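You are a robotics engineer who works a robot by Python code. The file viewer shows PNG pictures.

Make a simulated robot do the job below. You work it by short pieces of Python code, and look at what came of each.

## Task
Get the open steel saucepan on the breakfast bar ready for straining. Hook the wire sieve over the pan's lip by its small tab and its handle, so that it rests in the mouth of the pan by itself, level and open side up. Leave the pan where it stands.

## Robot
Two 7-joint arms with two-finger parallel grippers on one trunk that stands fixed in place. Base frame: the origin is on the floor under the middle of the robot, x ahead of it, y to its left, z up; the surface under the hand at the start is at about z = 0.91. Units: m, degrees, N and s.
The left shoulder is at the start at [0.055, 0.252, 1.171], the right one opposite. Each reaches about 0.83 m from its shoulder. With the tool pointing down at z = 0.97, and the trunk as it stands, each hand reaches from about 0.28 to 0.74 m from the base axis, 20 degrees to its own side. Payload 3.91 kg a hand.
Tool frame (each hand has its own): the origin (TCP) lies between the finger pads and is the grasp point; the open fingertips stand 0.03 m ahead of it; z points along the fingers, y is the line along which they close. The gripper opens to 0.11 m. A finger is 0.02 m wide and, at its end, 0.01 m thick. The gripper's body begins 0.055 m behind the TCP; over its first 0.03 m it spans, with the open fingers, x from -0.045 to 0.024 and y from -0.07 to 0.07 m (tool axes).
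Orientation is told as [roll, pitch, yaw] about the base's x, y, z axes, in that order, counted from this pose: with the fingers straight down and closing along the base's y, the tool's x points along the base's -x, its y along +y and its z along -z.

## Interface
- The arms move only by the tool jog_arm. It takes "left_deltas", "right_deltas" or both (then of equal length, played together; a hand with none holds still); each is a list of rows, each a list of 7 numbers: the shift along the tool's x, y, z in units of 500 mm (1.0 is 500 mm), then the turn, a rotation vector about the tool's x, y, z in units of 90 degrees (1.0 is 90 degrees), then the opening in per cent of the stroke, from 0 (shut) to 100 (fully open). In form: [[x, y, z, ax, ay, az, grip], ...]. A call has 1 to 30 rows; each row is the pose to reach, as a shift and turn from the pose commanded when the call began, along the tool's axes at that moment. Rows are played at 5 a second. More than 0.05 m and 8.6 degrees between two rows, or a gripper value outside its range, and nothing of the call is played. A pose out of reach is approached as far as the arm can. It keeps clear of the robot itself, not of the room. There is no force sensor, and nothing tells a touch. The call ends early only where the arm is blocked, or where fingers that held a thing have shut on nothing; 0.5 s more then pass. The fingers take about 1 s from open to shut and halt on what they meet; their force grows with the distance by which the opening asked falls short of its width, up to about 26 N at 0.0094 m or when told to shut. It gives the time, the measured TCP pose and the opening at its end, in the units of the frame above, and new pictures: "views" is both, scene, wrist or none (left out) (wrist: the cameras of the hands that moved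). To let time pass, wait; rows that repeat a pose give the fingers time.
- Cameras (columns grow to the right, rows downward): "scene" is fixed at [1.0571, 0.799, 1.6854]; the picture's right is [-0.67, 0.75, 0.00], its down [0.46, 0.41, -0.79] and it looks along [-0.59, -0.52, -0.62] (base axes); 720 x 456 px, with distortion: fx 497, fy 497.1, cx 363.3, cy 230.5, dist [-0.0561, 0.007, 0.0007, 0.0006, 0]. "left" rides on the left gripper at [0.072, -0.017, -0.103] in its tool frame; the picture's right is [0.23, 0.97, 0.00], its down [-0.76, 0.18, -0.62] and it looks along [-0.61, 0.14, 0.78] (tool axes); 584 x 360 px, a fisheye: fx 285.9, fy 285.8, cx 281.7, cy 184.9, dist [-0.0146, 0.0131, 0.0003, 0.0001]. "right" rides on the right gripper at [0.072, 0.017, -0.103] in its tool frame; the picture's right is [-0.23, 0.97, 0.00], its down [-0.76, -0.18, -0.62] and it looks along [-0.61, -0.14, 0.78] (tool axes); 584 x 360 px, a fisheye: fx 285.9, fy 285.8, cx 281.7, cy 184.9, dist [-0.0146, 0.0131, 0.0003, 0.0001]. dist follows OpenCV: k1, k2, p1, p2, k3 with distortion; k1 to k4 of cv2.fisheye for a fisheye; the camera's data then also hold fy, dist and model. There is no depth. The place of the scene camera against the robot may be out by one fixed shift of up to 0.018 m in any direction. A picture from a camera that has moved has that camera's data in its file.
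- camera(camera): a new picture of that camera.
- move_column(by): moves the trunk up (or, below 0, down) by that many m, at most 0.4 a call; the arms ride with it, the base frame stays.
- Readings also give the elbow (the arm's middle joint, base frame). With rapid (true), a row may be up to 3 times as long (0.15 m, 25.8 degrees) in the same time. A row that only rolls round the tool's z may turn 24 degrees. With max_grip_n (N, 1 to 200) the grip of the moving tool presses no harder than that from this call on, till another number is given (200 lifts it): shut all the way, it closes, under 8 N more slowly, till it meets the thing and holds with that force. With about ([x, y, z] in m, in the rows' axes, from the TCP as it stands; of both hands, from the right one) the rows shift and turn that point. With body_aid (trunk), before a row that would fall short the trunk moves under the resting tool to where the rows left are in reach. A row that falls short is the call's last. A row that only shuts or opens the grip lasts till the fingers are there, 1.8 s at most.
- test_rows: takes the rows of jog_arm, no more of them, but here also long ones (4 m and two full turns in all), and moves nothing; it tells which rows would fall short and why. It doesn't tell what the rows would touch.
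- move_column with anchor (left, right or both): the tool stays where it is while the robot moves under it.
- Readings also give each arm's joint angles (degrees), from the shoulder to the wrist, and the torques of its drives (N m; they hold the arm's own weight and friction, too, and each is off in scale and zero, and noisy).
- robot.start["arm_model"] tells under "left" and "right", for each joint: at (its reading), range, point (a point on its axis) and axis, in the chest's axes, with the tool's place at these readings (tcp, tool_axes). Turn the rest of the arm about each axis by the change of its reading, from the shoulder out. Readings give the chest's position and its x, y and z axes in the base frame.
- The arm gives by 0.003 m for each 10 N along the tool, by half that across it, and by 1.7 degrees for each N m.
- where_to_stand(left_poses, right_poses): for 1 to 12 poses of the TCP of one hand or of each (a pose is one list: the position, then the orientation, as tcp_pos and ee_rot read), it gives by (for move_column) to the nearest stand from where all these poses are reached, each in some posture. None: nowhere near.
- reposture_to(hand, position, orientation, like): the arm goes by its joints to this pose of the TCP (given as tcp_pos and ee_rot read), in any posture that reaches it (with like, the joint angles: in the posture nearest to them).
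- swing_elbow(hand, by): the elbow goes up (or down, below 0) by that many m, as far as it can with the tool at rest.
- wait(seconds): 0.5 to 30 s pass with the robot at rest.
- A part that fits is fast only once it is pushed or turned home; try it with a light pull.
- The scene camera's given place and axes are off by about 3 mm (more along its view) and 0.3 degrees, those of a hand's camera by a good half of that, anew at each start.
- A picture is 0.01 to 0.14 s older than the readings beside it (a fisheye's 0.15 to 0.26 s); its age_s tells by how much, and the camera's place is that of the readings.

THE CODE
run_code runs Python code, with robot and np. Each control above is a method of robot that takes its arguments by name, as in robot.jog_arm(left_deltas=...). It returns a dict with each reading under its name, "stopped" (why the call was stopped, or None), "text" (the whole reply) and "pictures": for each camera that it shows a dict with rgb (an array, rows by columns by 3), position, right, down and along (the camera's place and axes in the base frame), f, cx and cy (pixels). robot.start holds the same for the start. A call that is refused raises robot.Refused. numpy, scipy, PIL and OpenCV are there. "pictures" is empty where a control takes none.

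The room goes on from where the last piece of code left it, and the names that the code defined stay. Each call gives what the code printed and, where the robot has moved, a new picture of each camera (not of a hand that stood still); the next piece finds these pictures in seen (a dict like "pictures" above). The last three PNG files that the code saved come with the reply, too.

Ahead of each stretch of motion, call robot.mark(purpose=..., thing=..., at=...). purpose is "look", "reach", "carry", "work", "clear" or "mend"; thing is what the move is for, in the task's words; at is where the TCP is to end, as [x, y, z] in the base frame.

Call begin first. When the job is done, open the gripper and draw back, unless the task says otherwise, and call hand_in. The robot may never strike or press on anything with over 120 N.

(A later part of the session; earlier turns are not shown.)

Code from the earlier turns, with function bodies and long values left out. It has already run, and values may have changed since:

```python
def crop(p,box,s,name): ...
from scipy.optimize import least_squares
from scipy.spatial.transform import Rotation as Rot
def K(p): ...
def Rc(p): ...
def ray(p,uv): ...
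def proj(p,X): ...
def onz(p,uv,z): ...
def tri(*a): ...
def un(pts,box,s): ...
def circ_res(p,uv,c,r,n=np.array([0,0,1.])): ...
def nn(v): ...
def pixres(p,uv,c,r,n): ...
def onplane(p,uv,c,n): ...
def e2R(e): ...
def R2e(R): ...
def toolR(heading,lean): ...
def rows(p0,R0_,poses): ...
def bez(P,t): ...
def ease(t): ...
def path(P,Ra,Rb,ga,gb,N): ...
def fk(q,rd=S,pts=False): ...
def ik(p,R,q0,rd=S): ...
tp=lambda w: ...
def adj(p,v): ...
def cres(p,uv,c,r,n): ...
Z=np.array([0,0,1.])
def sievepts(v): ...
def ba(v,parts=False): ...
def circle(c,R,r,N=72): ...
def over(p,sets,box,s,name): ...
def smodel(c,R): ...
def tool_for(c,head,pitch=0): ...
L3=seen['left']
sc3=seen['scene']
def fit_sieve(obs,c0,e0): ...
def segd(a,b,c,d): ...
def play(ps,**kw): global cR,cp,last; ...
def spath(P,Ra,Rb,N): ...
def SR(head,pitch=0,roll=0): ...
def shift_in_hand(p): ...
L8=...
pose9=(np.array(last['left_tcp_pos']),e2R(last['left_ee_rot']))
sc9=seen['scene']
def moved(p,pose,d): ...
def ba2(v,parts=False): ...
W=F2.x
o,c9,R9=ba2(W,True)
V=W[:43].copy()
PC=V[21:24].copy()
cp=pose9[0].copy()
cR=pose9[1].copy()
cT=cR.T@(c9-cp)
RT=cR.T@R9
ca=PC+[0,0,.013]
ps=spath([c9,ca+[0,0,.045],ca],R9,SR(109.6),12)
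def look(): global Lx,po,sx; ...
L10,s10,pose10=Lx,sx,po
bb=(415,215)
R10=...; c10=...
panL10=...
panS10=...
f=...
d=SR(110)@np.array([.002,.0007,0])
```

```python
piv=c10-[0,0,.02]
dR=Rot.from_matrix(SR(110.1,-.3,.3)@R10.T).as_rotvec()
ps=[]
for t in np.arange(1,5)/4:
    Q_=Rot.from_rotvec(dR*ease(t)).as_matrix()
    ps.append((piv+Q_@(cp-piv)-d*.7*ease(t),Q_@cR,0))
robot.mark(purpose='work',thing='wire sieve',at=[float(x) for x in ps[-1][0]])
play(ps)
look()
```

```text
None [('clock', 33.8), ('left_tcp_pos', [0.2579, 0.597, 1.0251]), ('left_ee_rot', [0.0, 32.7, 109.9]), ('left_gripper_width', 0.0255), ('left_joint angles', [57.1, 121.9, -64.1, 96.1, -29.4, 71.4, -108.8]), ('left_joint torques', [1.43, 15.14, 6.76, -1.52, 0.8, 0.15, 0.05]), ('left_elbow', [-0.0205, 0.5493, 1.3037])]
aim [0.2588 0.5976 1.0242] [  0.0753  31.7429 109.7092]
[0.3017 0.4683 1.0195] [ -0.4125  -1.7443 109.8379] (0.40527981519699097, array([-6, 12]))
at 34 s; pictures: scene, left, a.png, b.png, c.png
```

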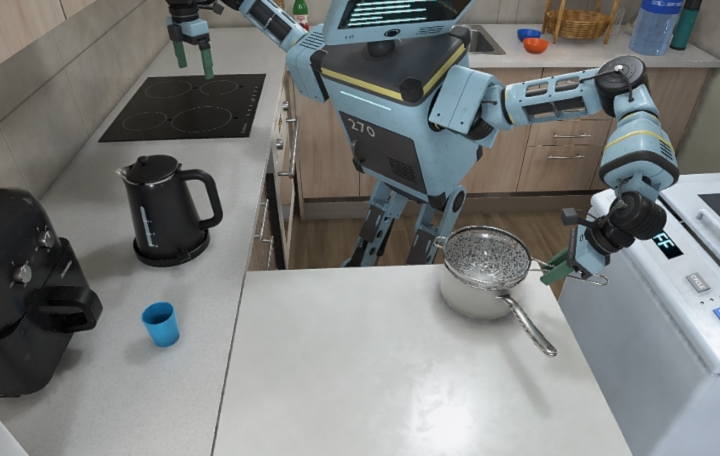

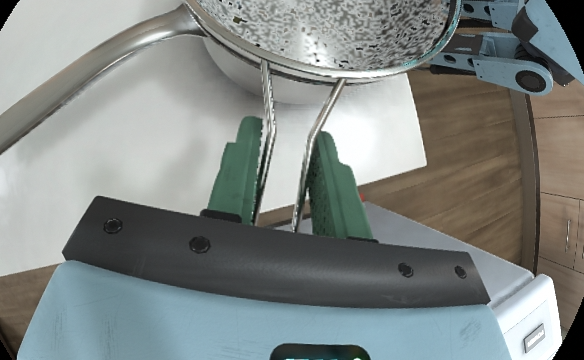

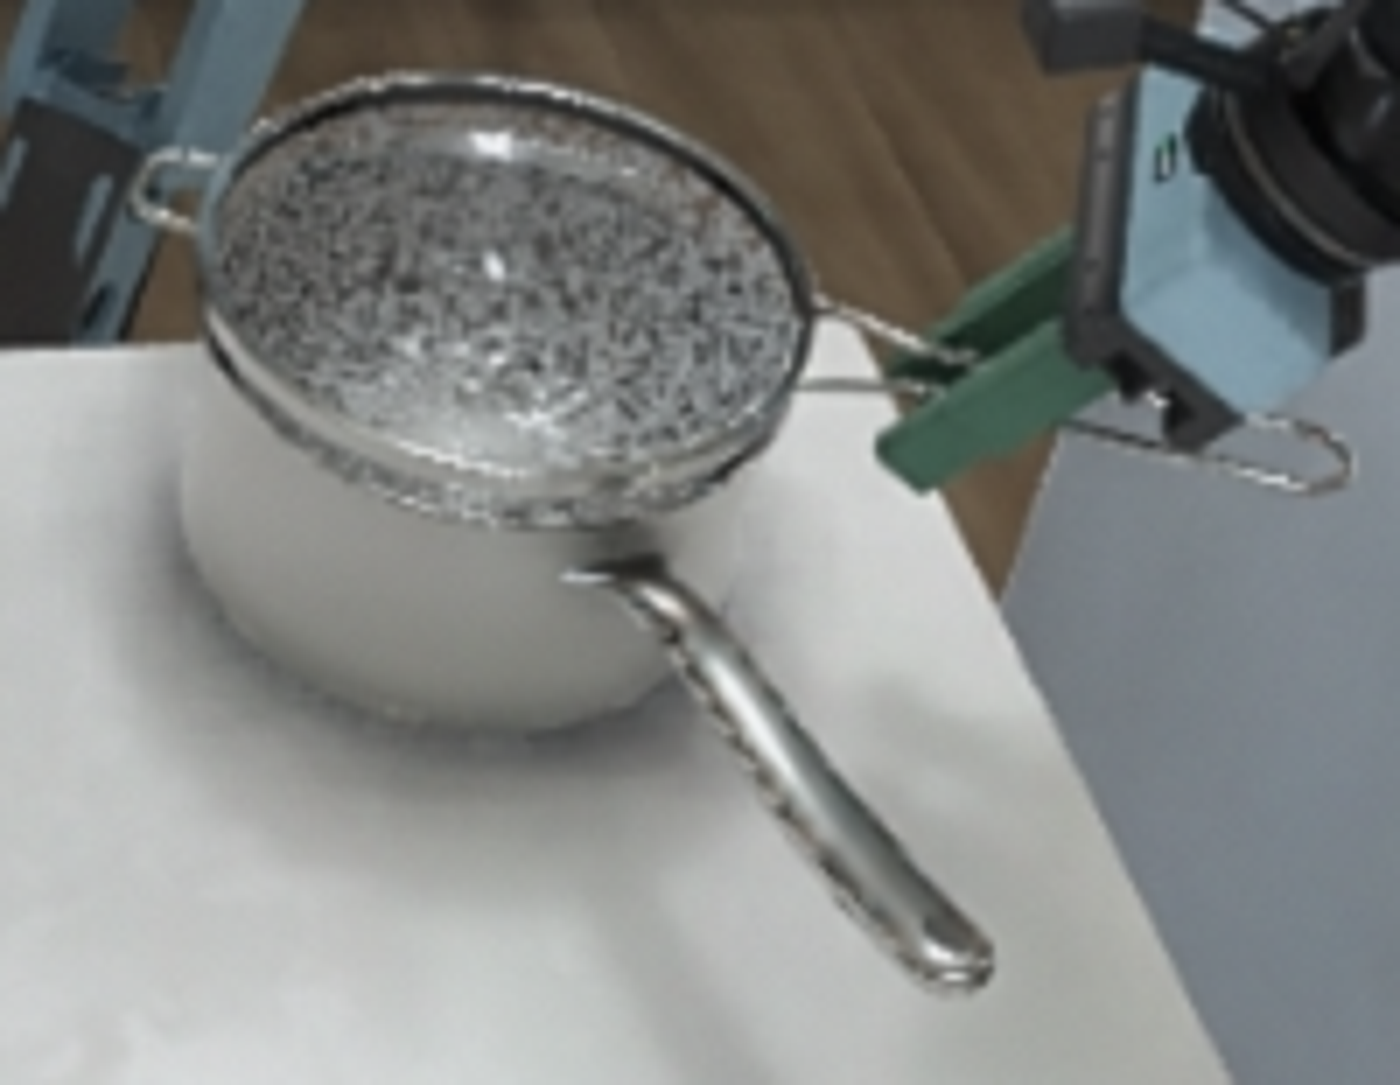

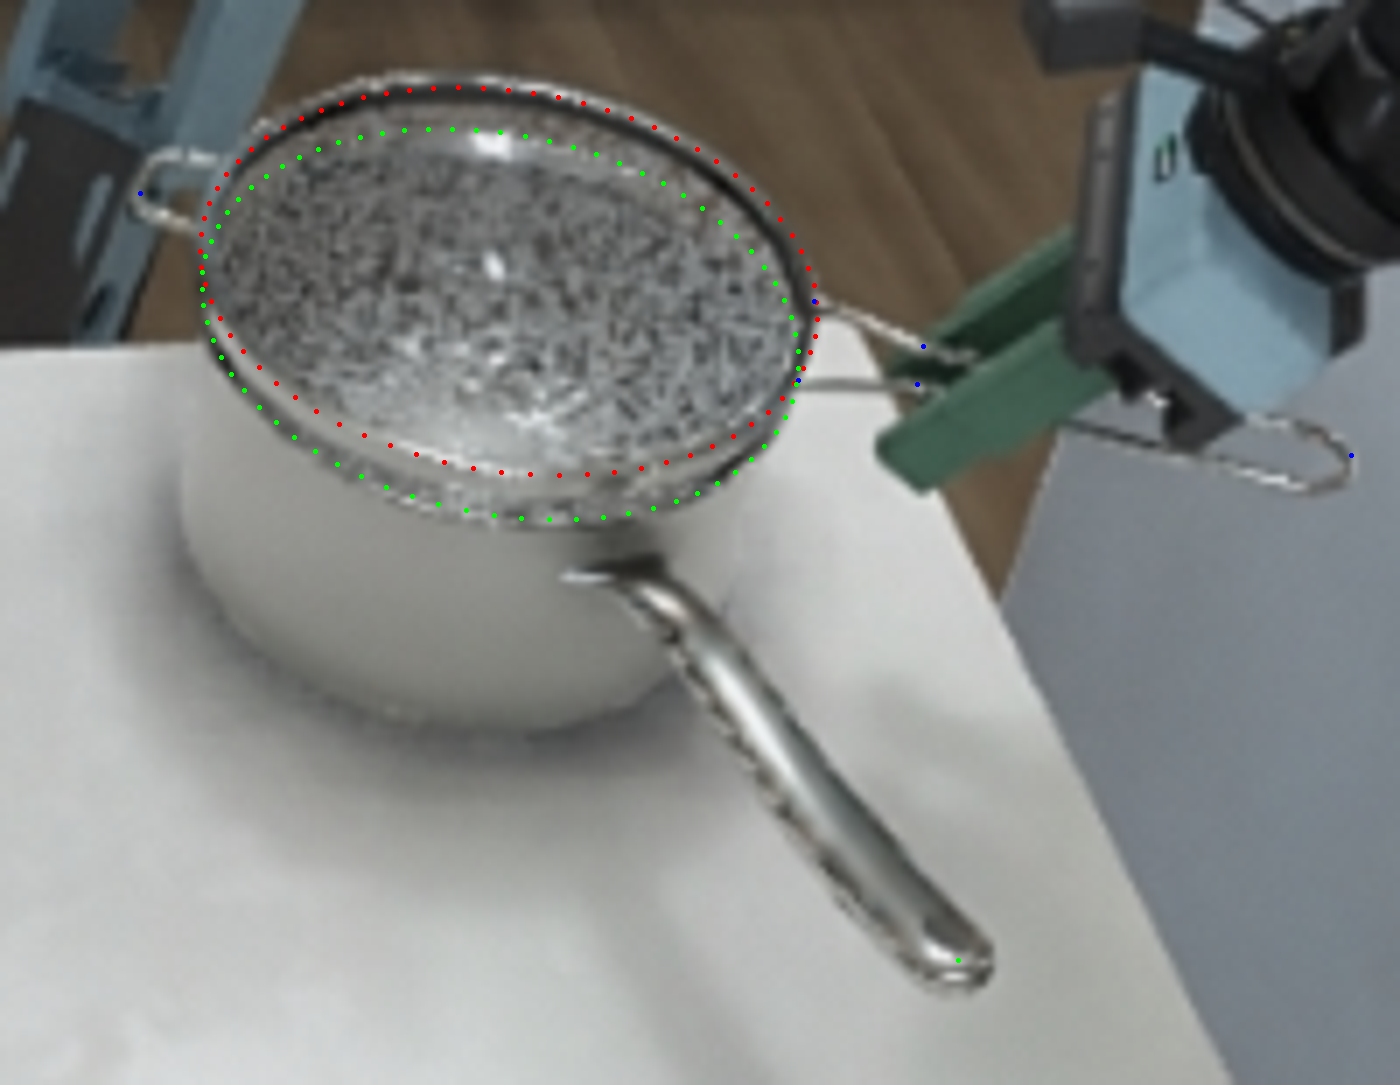

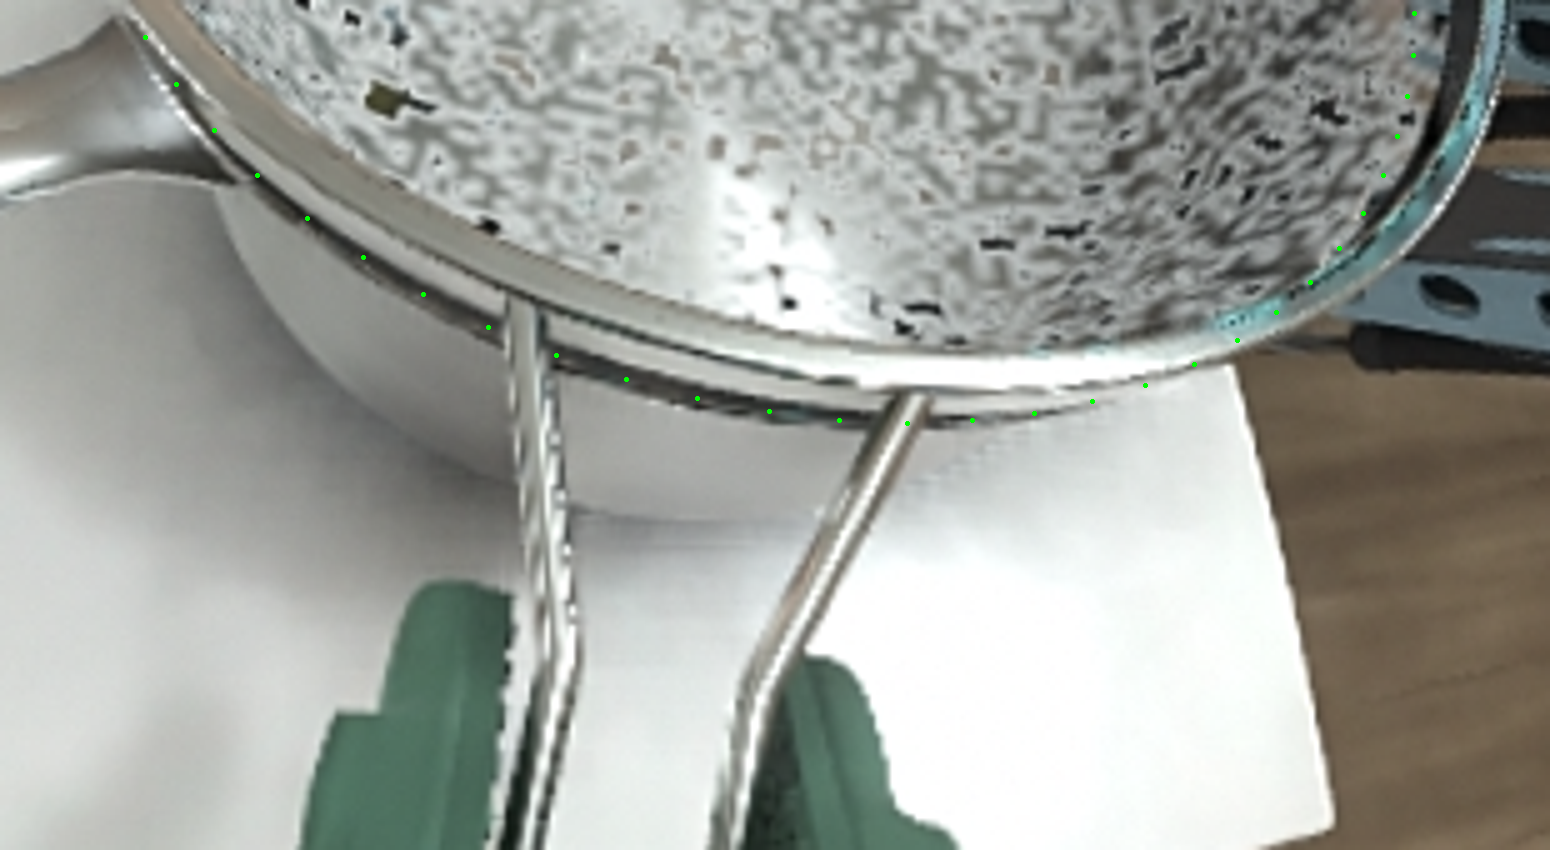

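```python
L11,s11=Lx,sx
robot.mark(purpose='clear',thing='wire sieve',at=[float(x) for x in cp])
play([(cp,cR,45)])
look()
```

```text
None [('clock', 34.5), ('left_tcp_pos', [0.2587, 0.5967, 1.023]), ('left_ee_rot', [0.4, 32.2, 110.0]), ('left_gripper_width', 0.0497), ('left_joint angles', [56.7, 122.0, -63.7, 96.3, -29.8, 71.2, -108.3]), ('left_joint torques', [1.4, 16.05, 6.33, -2.3, 0.43, 0.14, 0.06]), ('left_elbow', [-0.0187, 0.5501, 1.3096])]
aim [0.2588 0.5976 1.0242] [  0.0753  31.7429 109.7092]
[0.3022 0.468  1.0162] [ -0.0732  -2.2433 109.7115] (0.4135521650314331, array([-9, 15]))
at 34 s; pictures: scene, left, a.png, b.png, c.png
```

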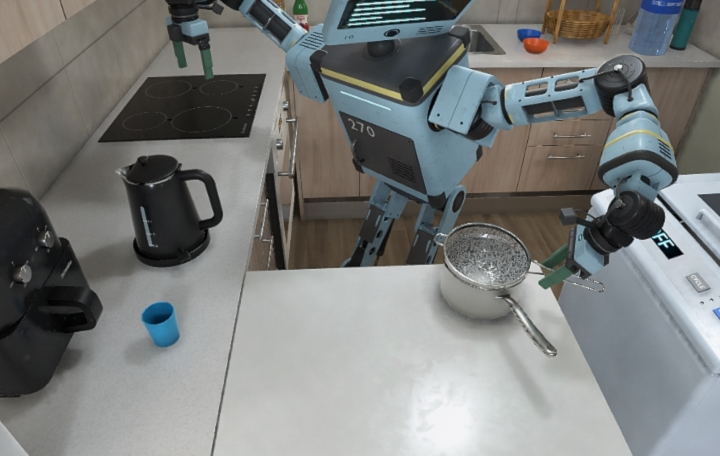

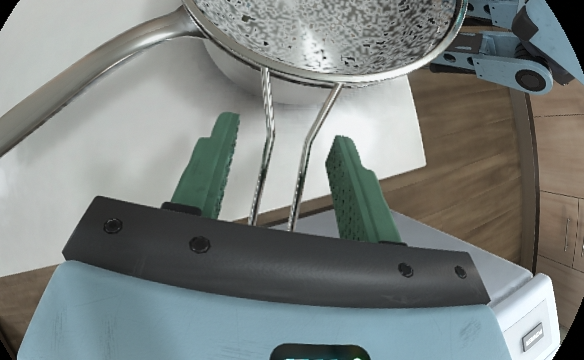

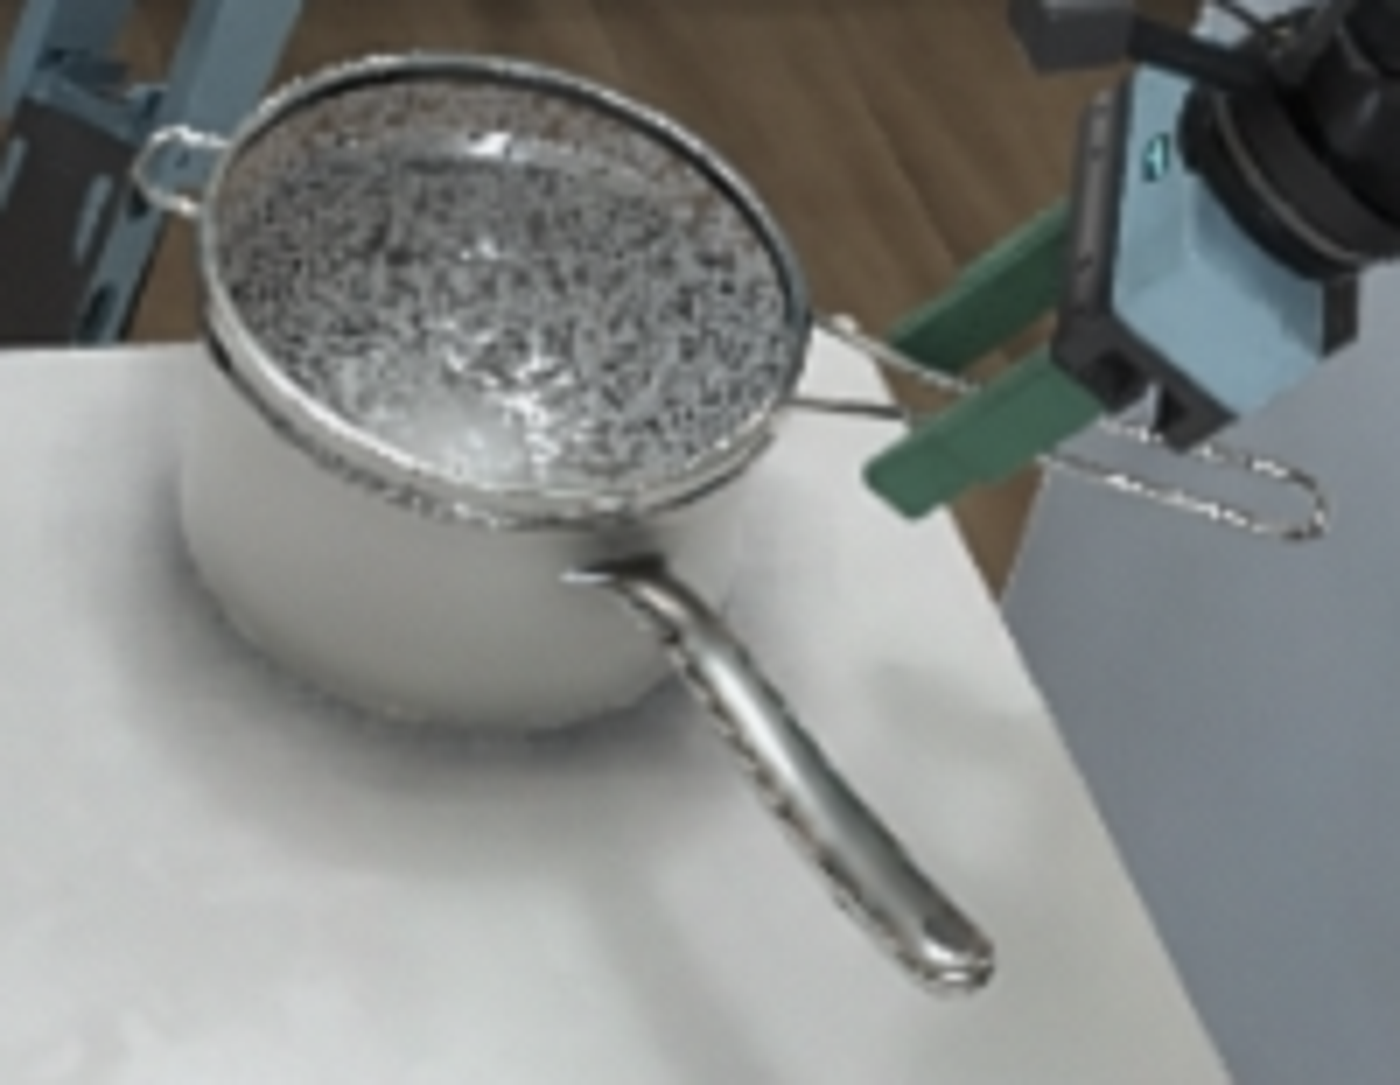

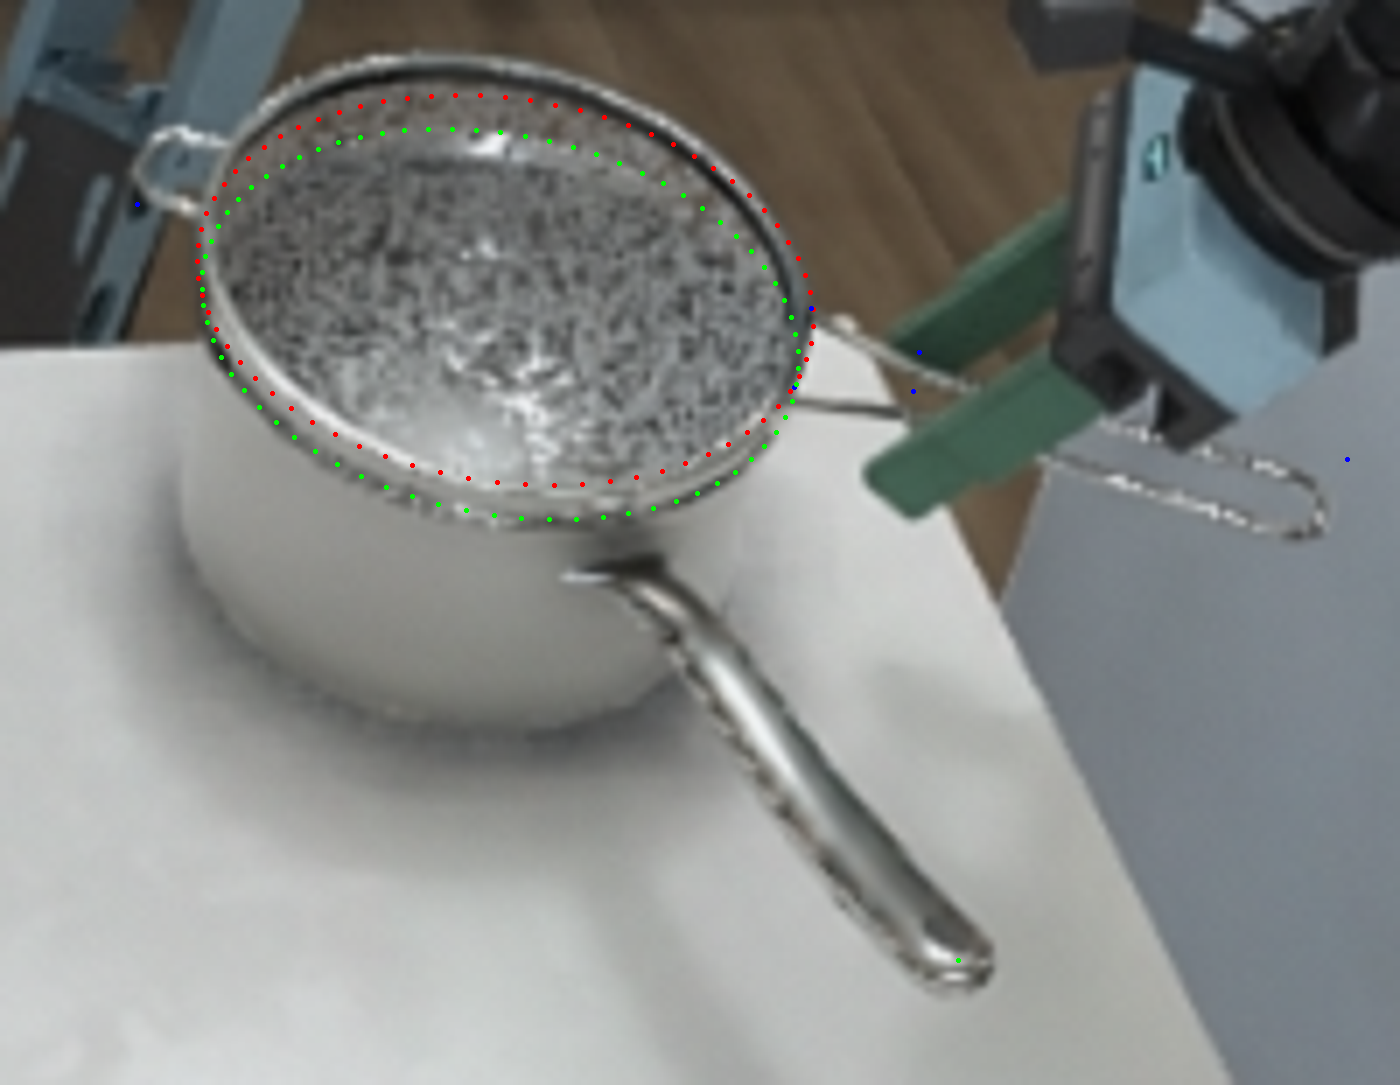

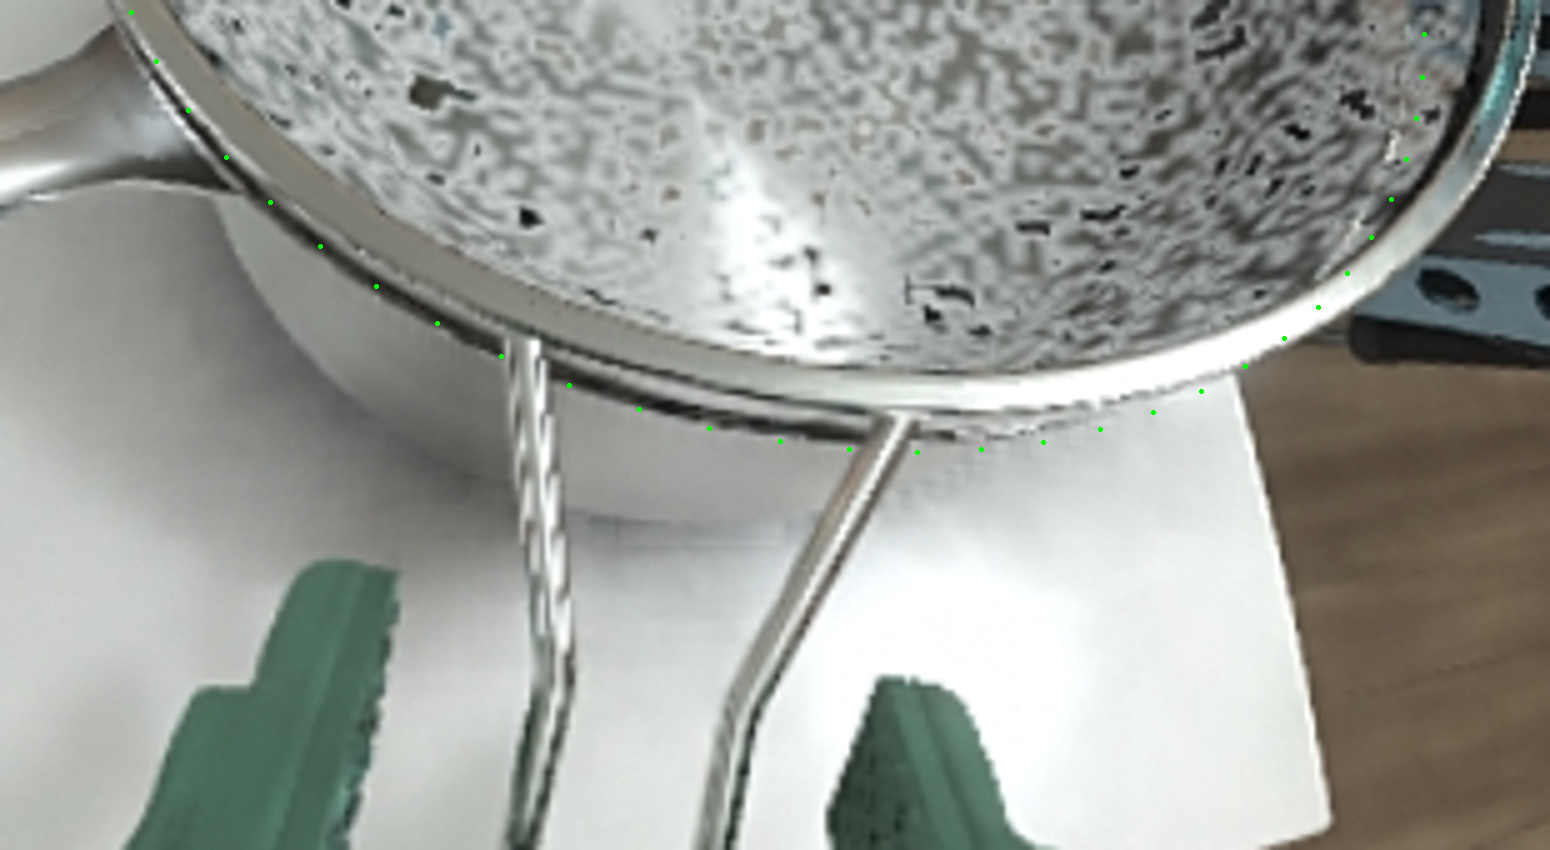

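```python
L12,s12,pose12=Lx,sx,po
c12,R12=fit_sieve([(adj(s12,V[:6]),'rim',un([(200,230),(226,148),(290,85),(360,58),(440,52),(550,70),(650,112),(740,182),(795,262),(810,330),(780,415),(710,470),(630,493),(540,494),(440,470),(350,432),(270,368),(218,300)],bb,7),1),
 (adj(s12,V[:6]),[0,1,2,4,5],un([(810,320),(790,402),(905,370),(1321,517),(146,155)],bb,7),.7),
 (adj(L12,V[6:12]),'rim',un([(118,5),(200,118),(350,245),(500,328),(650,380),(800,407),(980,415),(1150,391),(1330,315),(1470,195),(1535,40)],(160,0),5),1.5),
 (adj(L12,V[6:12]),[0,1,2,3],un([(899,417),(524,340),(741,708),(556,672)],(160,0),5),1.5)],ca,[0,5,110])
print(np.degrees(np.arccos(R12[2,2])))
s13=robot.camera(camera='scene')['pictures']['scene']
crop(np.vstack([s12['rgb'][215:325,420:620],s13['rgb'][215:325,420:620]]),(0,0,200,220),6,'a.png')
# profile of the bowl from the tilted picture
s3=adj(sc3,V[:6])
c3,R3=fit_sieve([(s3,'rim',un([(120,600),(150,500),(230,392),(320,315),(420,264),(500,255),(570,285),(598,350),(550,480),(430,600),(330,668),(220,696),(150,670)],(290,230),6),1),
 (s3,[0,1,2,3,5],un([(603,340),(595,418),(688,328),(685,367),(88,560)],(290,230),6),.7),
 (adj(L3,V[6:12]),[4],un([(435,780)],(180,0),4),2)],[.6,.35,1],[0,-35,122])
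def profile(cam,sil,c,R):
    s=np.vstack([np.linspace(a,b,10) for a,b in zip(sil[:-1],sil[1:])])
    return np.array([np.linalg.norm(onplane(cam,s,c-h*R[:,2],R[:,2])-(c-h*R[:,2]),axis=1).min() for h in np.arange(.01,.09,.01)])
print(profile(s3,un([(200,703),(260,728),(320,752),(380,762),(450,745),(520,700),(580,635),(620,570),(637,510),(628,450),(610,405)],(290,230),6),c3,R3))
print(profile(adj(sc9,V[:6]),un([(165,260),(195,335),(215,395),(260,455),(330,500),(400,520),(470,522),(540,500),(600,460),(640,420),(690,365)],(420,180),6),c9,R9))
l8=adj(L8,V[6:12])
```

```text
sieve [0.3051 0.4684 1.0247] [  4.0021   5.0221 109.9518] [-0.  -0.6  0.1  0.4  0.3 -0.  -0.2 -0.4 -0.1  0.3  0.3  0.4  0.3  0.1
 -0.5 -0.2 -0.4  0.  -0.9 -0.9 -0.6  0.   1.   0.4 -0.3  0.3 -1.3 -0.5
 -0.9 -0.5  0.   0.6  0.6  0.1 -0.2 -0.5 -0.9  0.3  0.1 -0.2  0.3  0.1
 -0.2 -0.4  0.4  0.5  0.4]
6.418487355779426
sieve [0.5892 0.3449 1.0009] [ -1.8437 -33.6129 123.1858] [ 0.3 -0.1 -0.1  0.3  0.4 -0.5 -1.4 -0.4 -0.2 -0.9  0.3  0.8  0.3  0.1
 -0.5 -1.6  1.1  0.6 -0.3 -0.1  0.  -0.7  0.6  0.  -0.1]
[0.0885 0.081  0.0759 0.0733 0.0707 0.0652 0.0528 0.0394]
[0.0874 0.0835 0.0796 0.0755 0.0711 0.0651 0.058  0.0476]
at 34 s; pictures: a.png
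```

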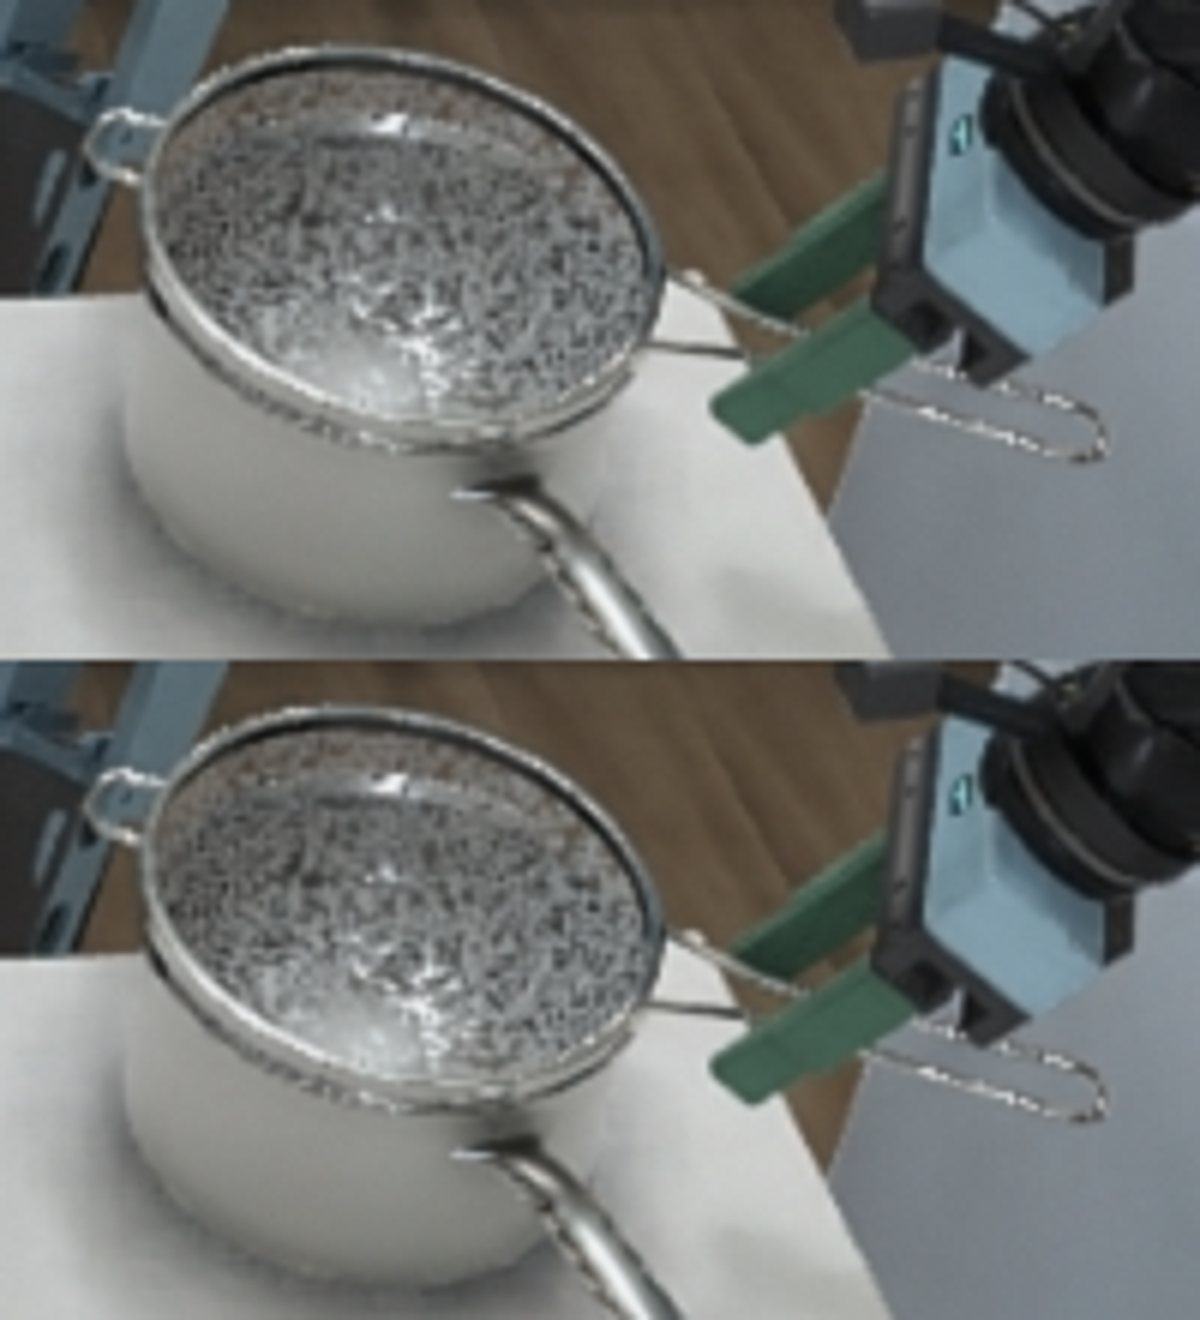

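```python
cp=pose12[0].copy();cR=pose12[1].copy()
print(R12.T@(cp-c12),Rot.from_matrix(R12.T@cR@toolR(180,0).T).as_euler('xyz',degrees=True))
for hd_ in (140,150,160,170,180):
    ps=[]
    for t in np.arange(1,13)/12:
        Q_=SR((hd_-110)*t);ps.append((PC+Q_@(cp-PC)+[0,0,.012],Q_@cR,0))
    print(hd_,ps[-1][0],robot.test_rows(left_deltas=rows(cp,cR,ps+[(ps[-1][0]+[0,0,.1],ps[-1][1],50)]))['text'])
    q,e=ik(ps[-1][0],ps[-1][1],last['left_joint angles'],last);print(q,e,fk(q,last,True)[2][[3,5]].ravel())
```

```text
[0.136  0.0005 0.0103] [-4.1017 27.1094 -2.0066]
140 [0.2007 0.5578 1.035 ] every row is in reach
[100. 136. -83. 119. -53.  68. -65.] 0.0 [-0.1571  0.5057  1.2246  0.1268  0.6227  1.1934]
150 [0.1868 0.5388 1.035 ] every row is in reach
[107. 142. -84. 127. -60.  67. -51.] 0.0 [-0.1871  0.4815  1.2006  0.1023  0.5889  1.1968]
160 [0.1764 0.5176 1.035 ] every row is in reach
[123. 147. -86. 135. -72.  76. -33.] 0.0 [-0.2043  0.4594  1.1285  0.0825  0.5522  1.1948]
170 [0.1699 0.495  1.035 ] left hand would fall short: row 11, 12 (row 11: joint 2 at its end (1 is at the shoulder); short by 0.007 m and 3.0 degrees; another posture of the arm reaches the last pose; with body_aid the robot looks for a place from which the rows are in reach)
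[168. 147. -90. 142. -86. 114. -11.] 1.03 [-0.0965  0.4595  0.9564  0.0784  0.5162  1.2043]
180 [0.1674 0.4716 1.035 ] left hand would fall short: row 9, 10, 11, 12, 13 (row 9: joint 2 at its end (1 is at the shoulder); short by 0.004 m and 1.0 degrees; the last pose is in reach with the trunk moved by -0.05 m; with body_aid the robot looks for a place from which the rows are in reach)
[169. 147. -89. 144. -87. 115.  -2.] 3.09 [-0.0932  0.4595  0.9541  0.0754  0.5056  1.2085]
at 34 s; pictures: scene
```

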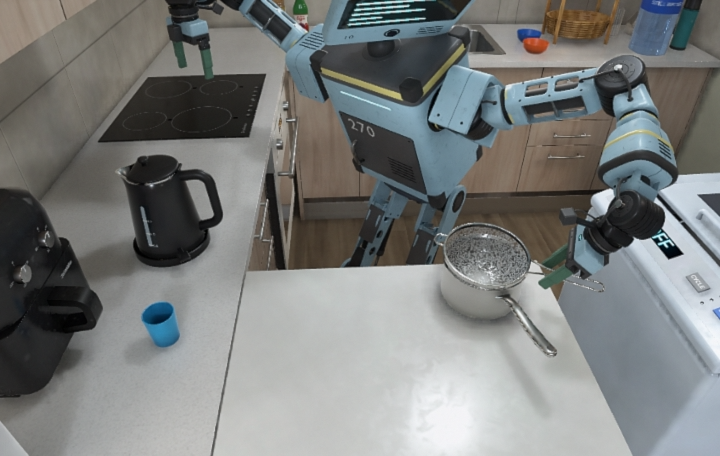

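```python
bias=np.array([.0015,.0003,.001])
c12c=c12-bias
g4=c12+R12@np.array([.137,0,.002]);Rg4=R12@toolR(180,-30)
ps=path([cp,g4],cR,Rg4,45,38,3)
robot.mark(purpose='mend',thing='wire sieve handle',at=[float(x) for x in g4])
play(ps)
play([(cp,cR,0)]*3)
pose13=(np.array(last['left_tcp_pos']),e2R(last['left_ee_rot']))
cT=pose13[1].T@(c12-pose13[0]);RT=pose13[1].T@R12
look()
```

```text
None [('clock', 35.5), ('left_tcp_pos', [0.258, 0.5961, 1.0138]), ('left_ee_rot', [4.8, 34.8, 112.4]), ('left_gripper_width', 0.0417), ('left_joint angles', [55.6, 119.2, -63.8, 92.9, -28.6, 75.1, -108.1]), ('left_joint torques', [1.96, 16.15, 6.43, -2.57, 0.41, 0.32, 0.04]), ('left_elbow', [-0.0079, 0.5558, 1.2962])]
aim [0.2586 0.5969 1.0147] [  4.865   34.9372 112.3915]
None [('clock', 36.4), ('left_tcp_pos', [0.2582, 0.5962, 1.0137]), ('left_ee_rot', [4.8, 34.8, 112.4]), ('left_gripper_width', 0.0255), ('left_joint angles', [55.6, 119.2, -63.8, 92.9, -28.6, 75.1, -108.1]), ('left_joint torques', [2.39, 16.09, 6.25, -2.34, 0.54, 0.18, 0.0]), ('left_elbow', [-0.0079, 0.5558, 1.2962])]
aim [0.2586 0.5969 1.0147] [  4.865   34.9372 112.3915]
[0.3051 0.4684 1.0247] [  4.0021   5.0221 109.9518] (0.3714546859264374, array([-16,  30]))
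at 36 s; pictures: scene, left, a.png, b.png, c.png
```

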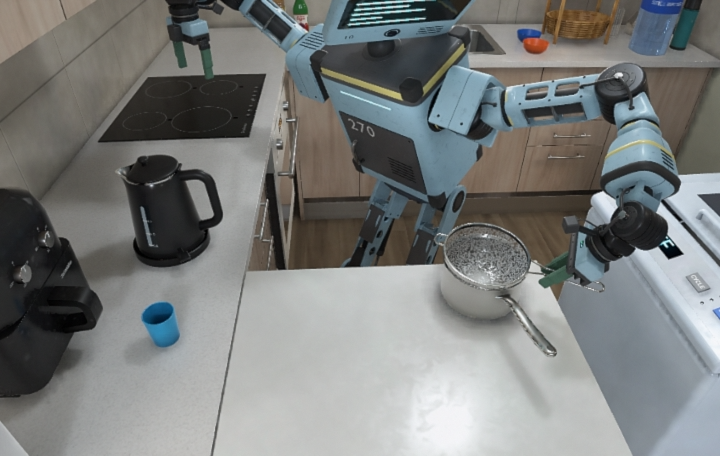

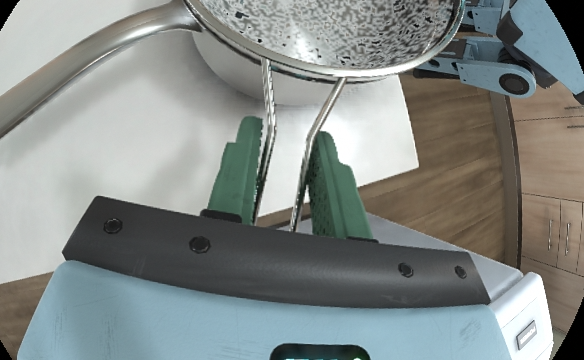

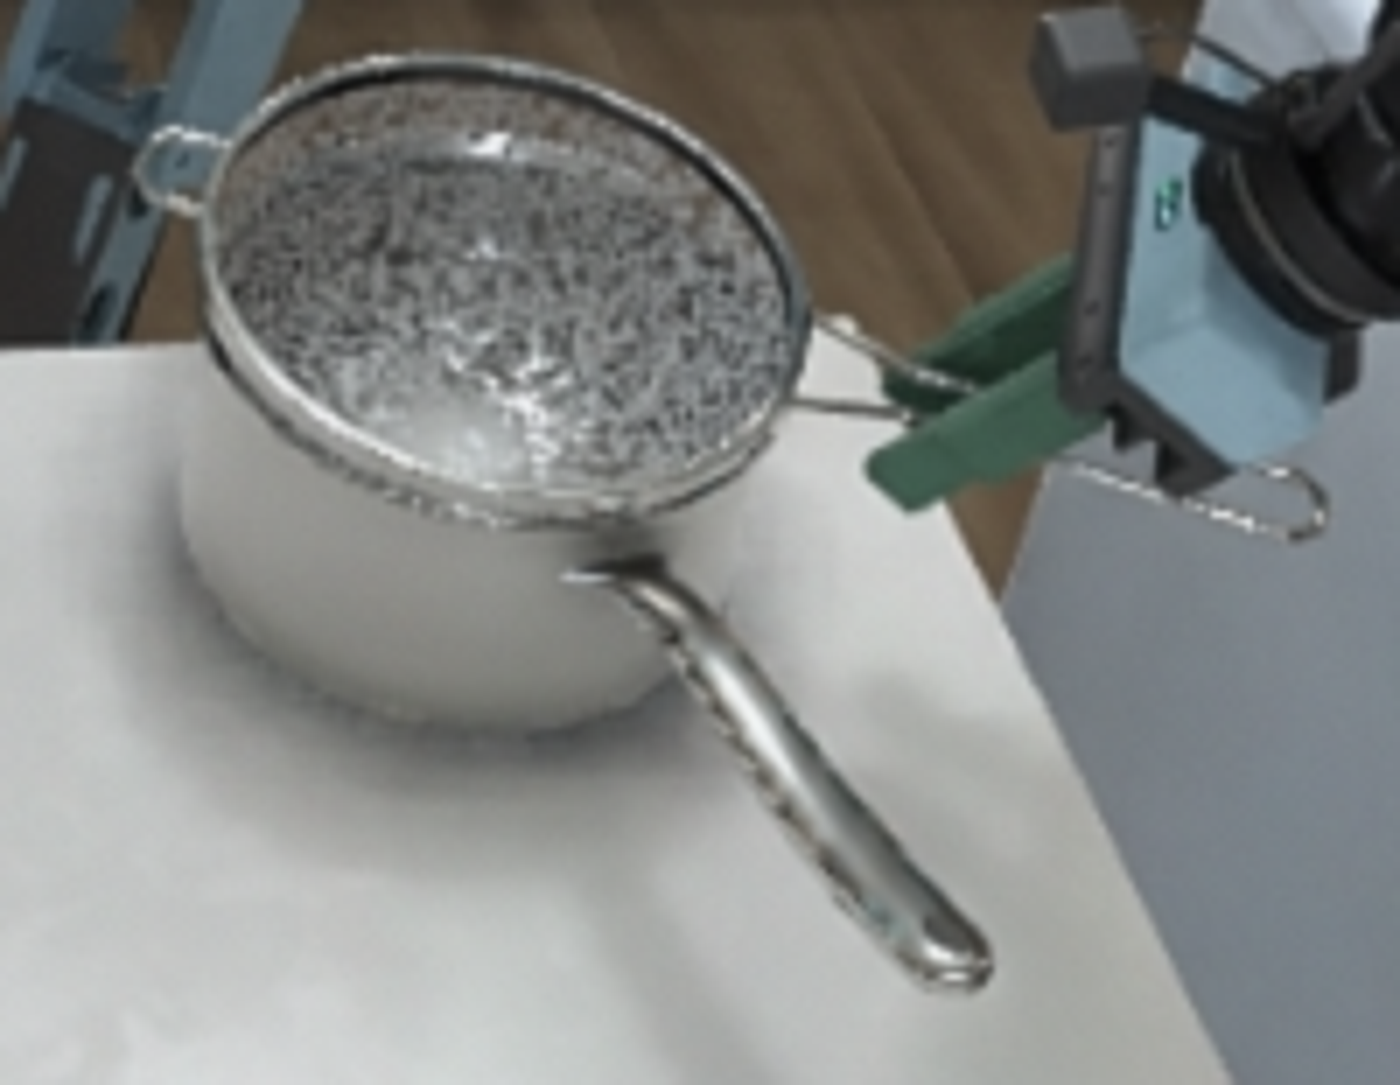

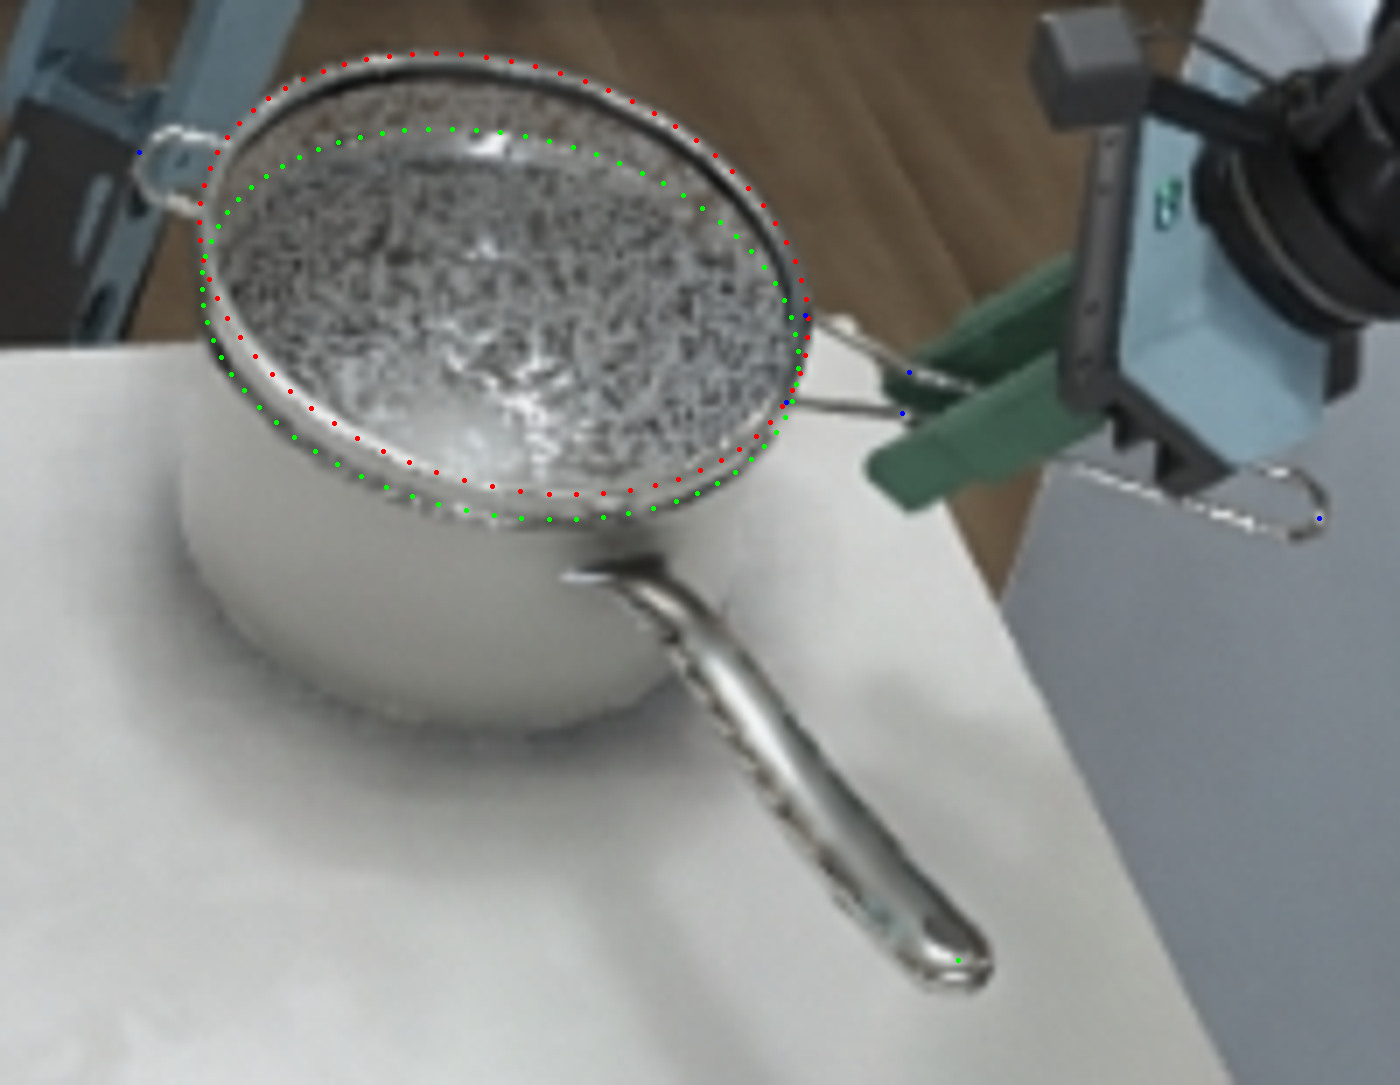

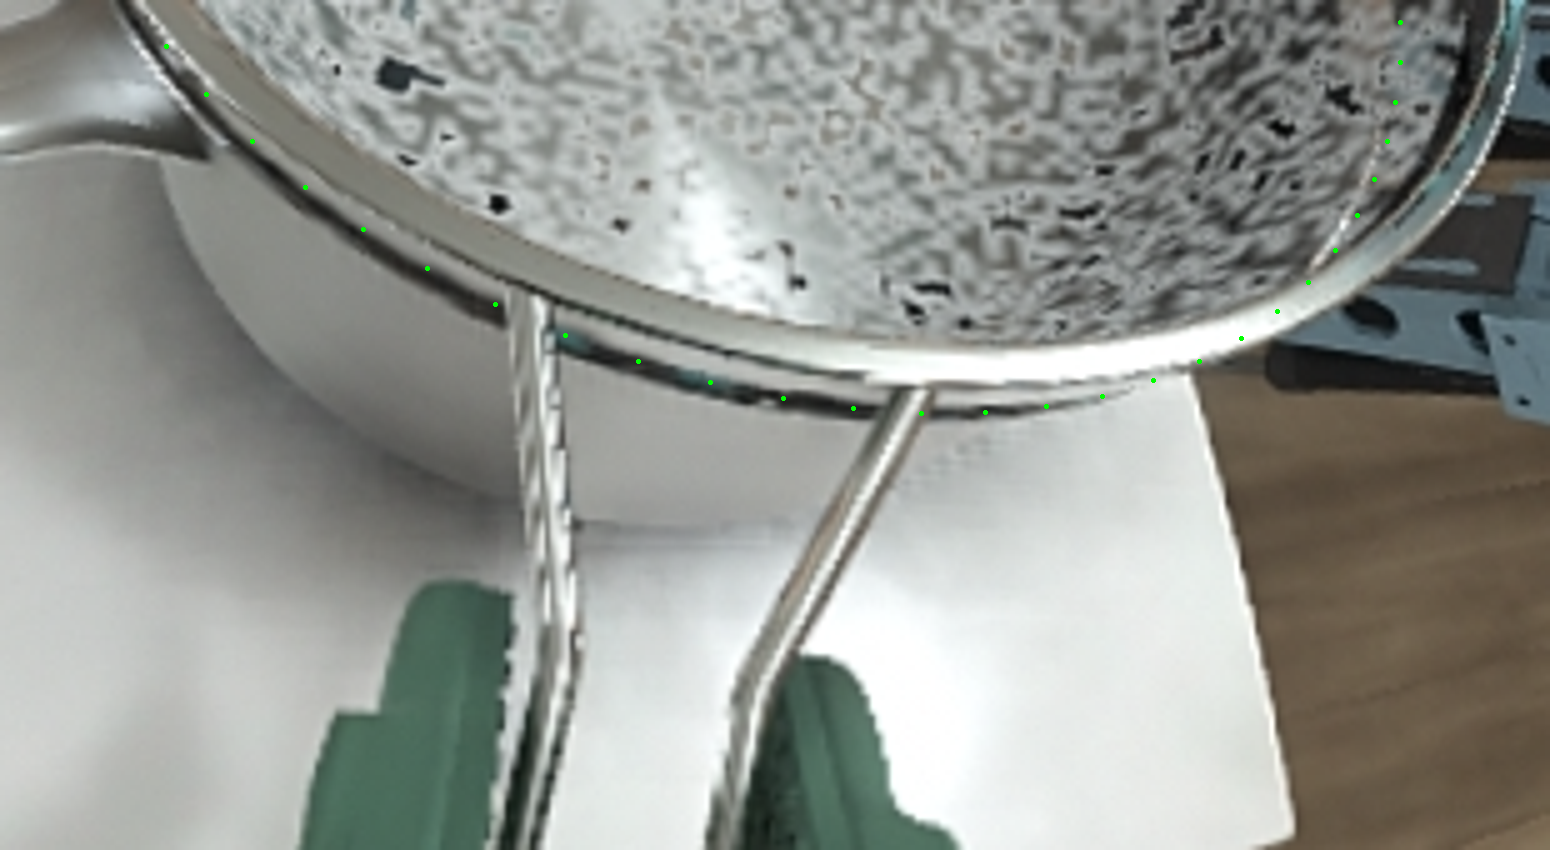

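```python
L13=Lx
cp=pose13[0].copy();cR=pose13[1].copy()
ax=np.array([.3033,.4688])
ps=[];N=16
for t in np.arange(1,N+1)/N:
    a=ease(min(1,t/.3));b=ease(np.clip((t-.12)/.8,0,1));e_=ease(np.clip((t-.7)/.3,0,1))
    c_=np.r_[c12[:2]+(ax-c12[:2])*a,c12[2]+.014*a-.011*e_]
    R=SR(109.95+37.3*b,5.02*(1-a),4.0*(1-a))@RT.T
    ps.append((c_-R@cT,R,0))
t=robot.test_rows(left_deltas=rows(cp,cR,ps))['text'];print(t)
if 'every row' in t:
    robot.mark(purpose='mend',thing='wire sieve',at=[float(x) for x in ps[-1][0]])
    play(ps);look()
```

```text
every row is in reach
None [('clock', 39.8), ('left_tcp_pos', [0.1896, 0.543, 1.0305]), ('left_ee_rot', [-0.2, 29.9, 147.1]), ('left_gripper_width', 0.0255), ('left_joint angles', [61.3, 146.1, -78.9, 125.7, -22.9, 41.1, -87.2]), ('left_joint torques', [-3.04, 10.75, 5.07, -2.48, 0.37, 0.16, -0.07]), ('left_elbow', [-0.1004, 0.4632, 1.3783])]
aim [0.1882 0.5422 1.0286] [ -0.0592  29.8639 147.2714]
[0.3046 0.4694 1.0296] [ -0.1221   0.0361 147.1487] (0.44117364287376404, array([-5, 10]))
at 40 s; pictures: scene, left, a.png, b.png, c.png
```

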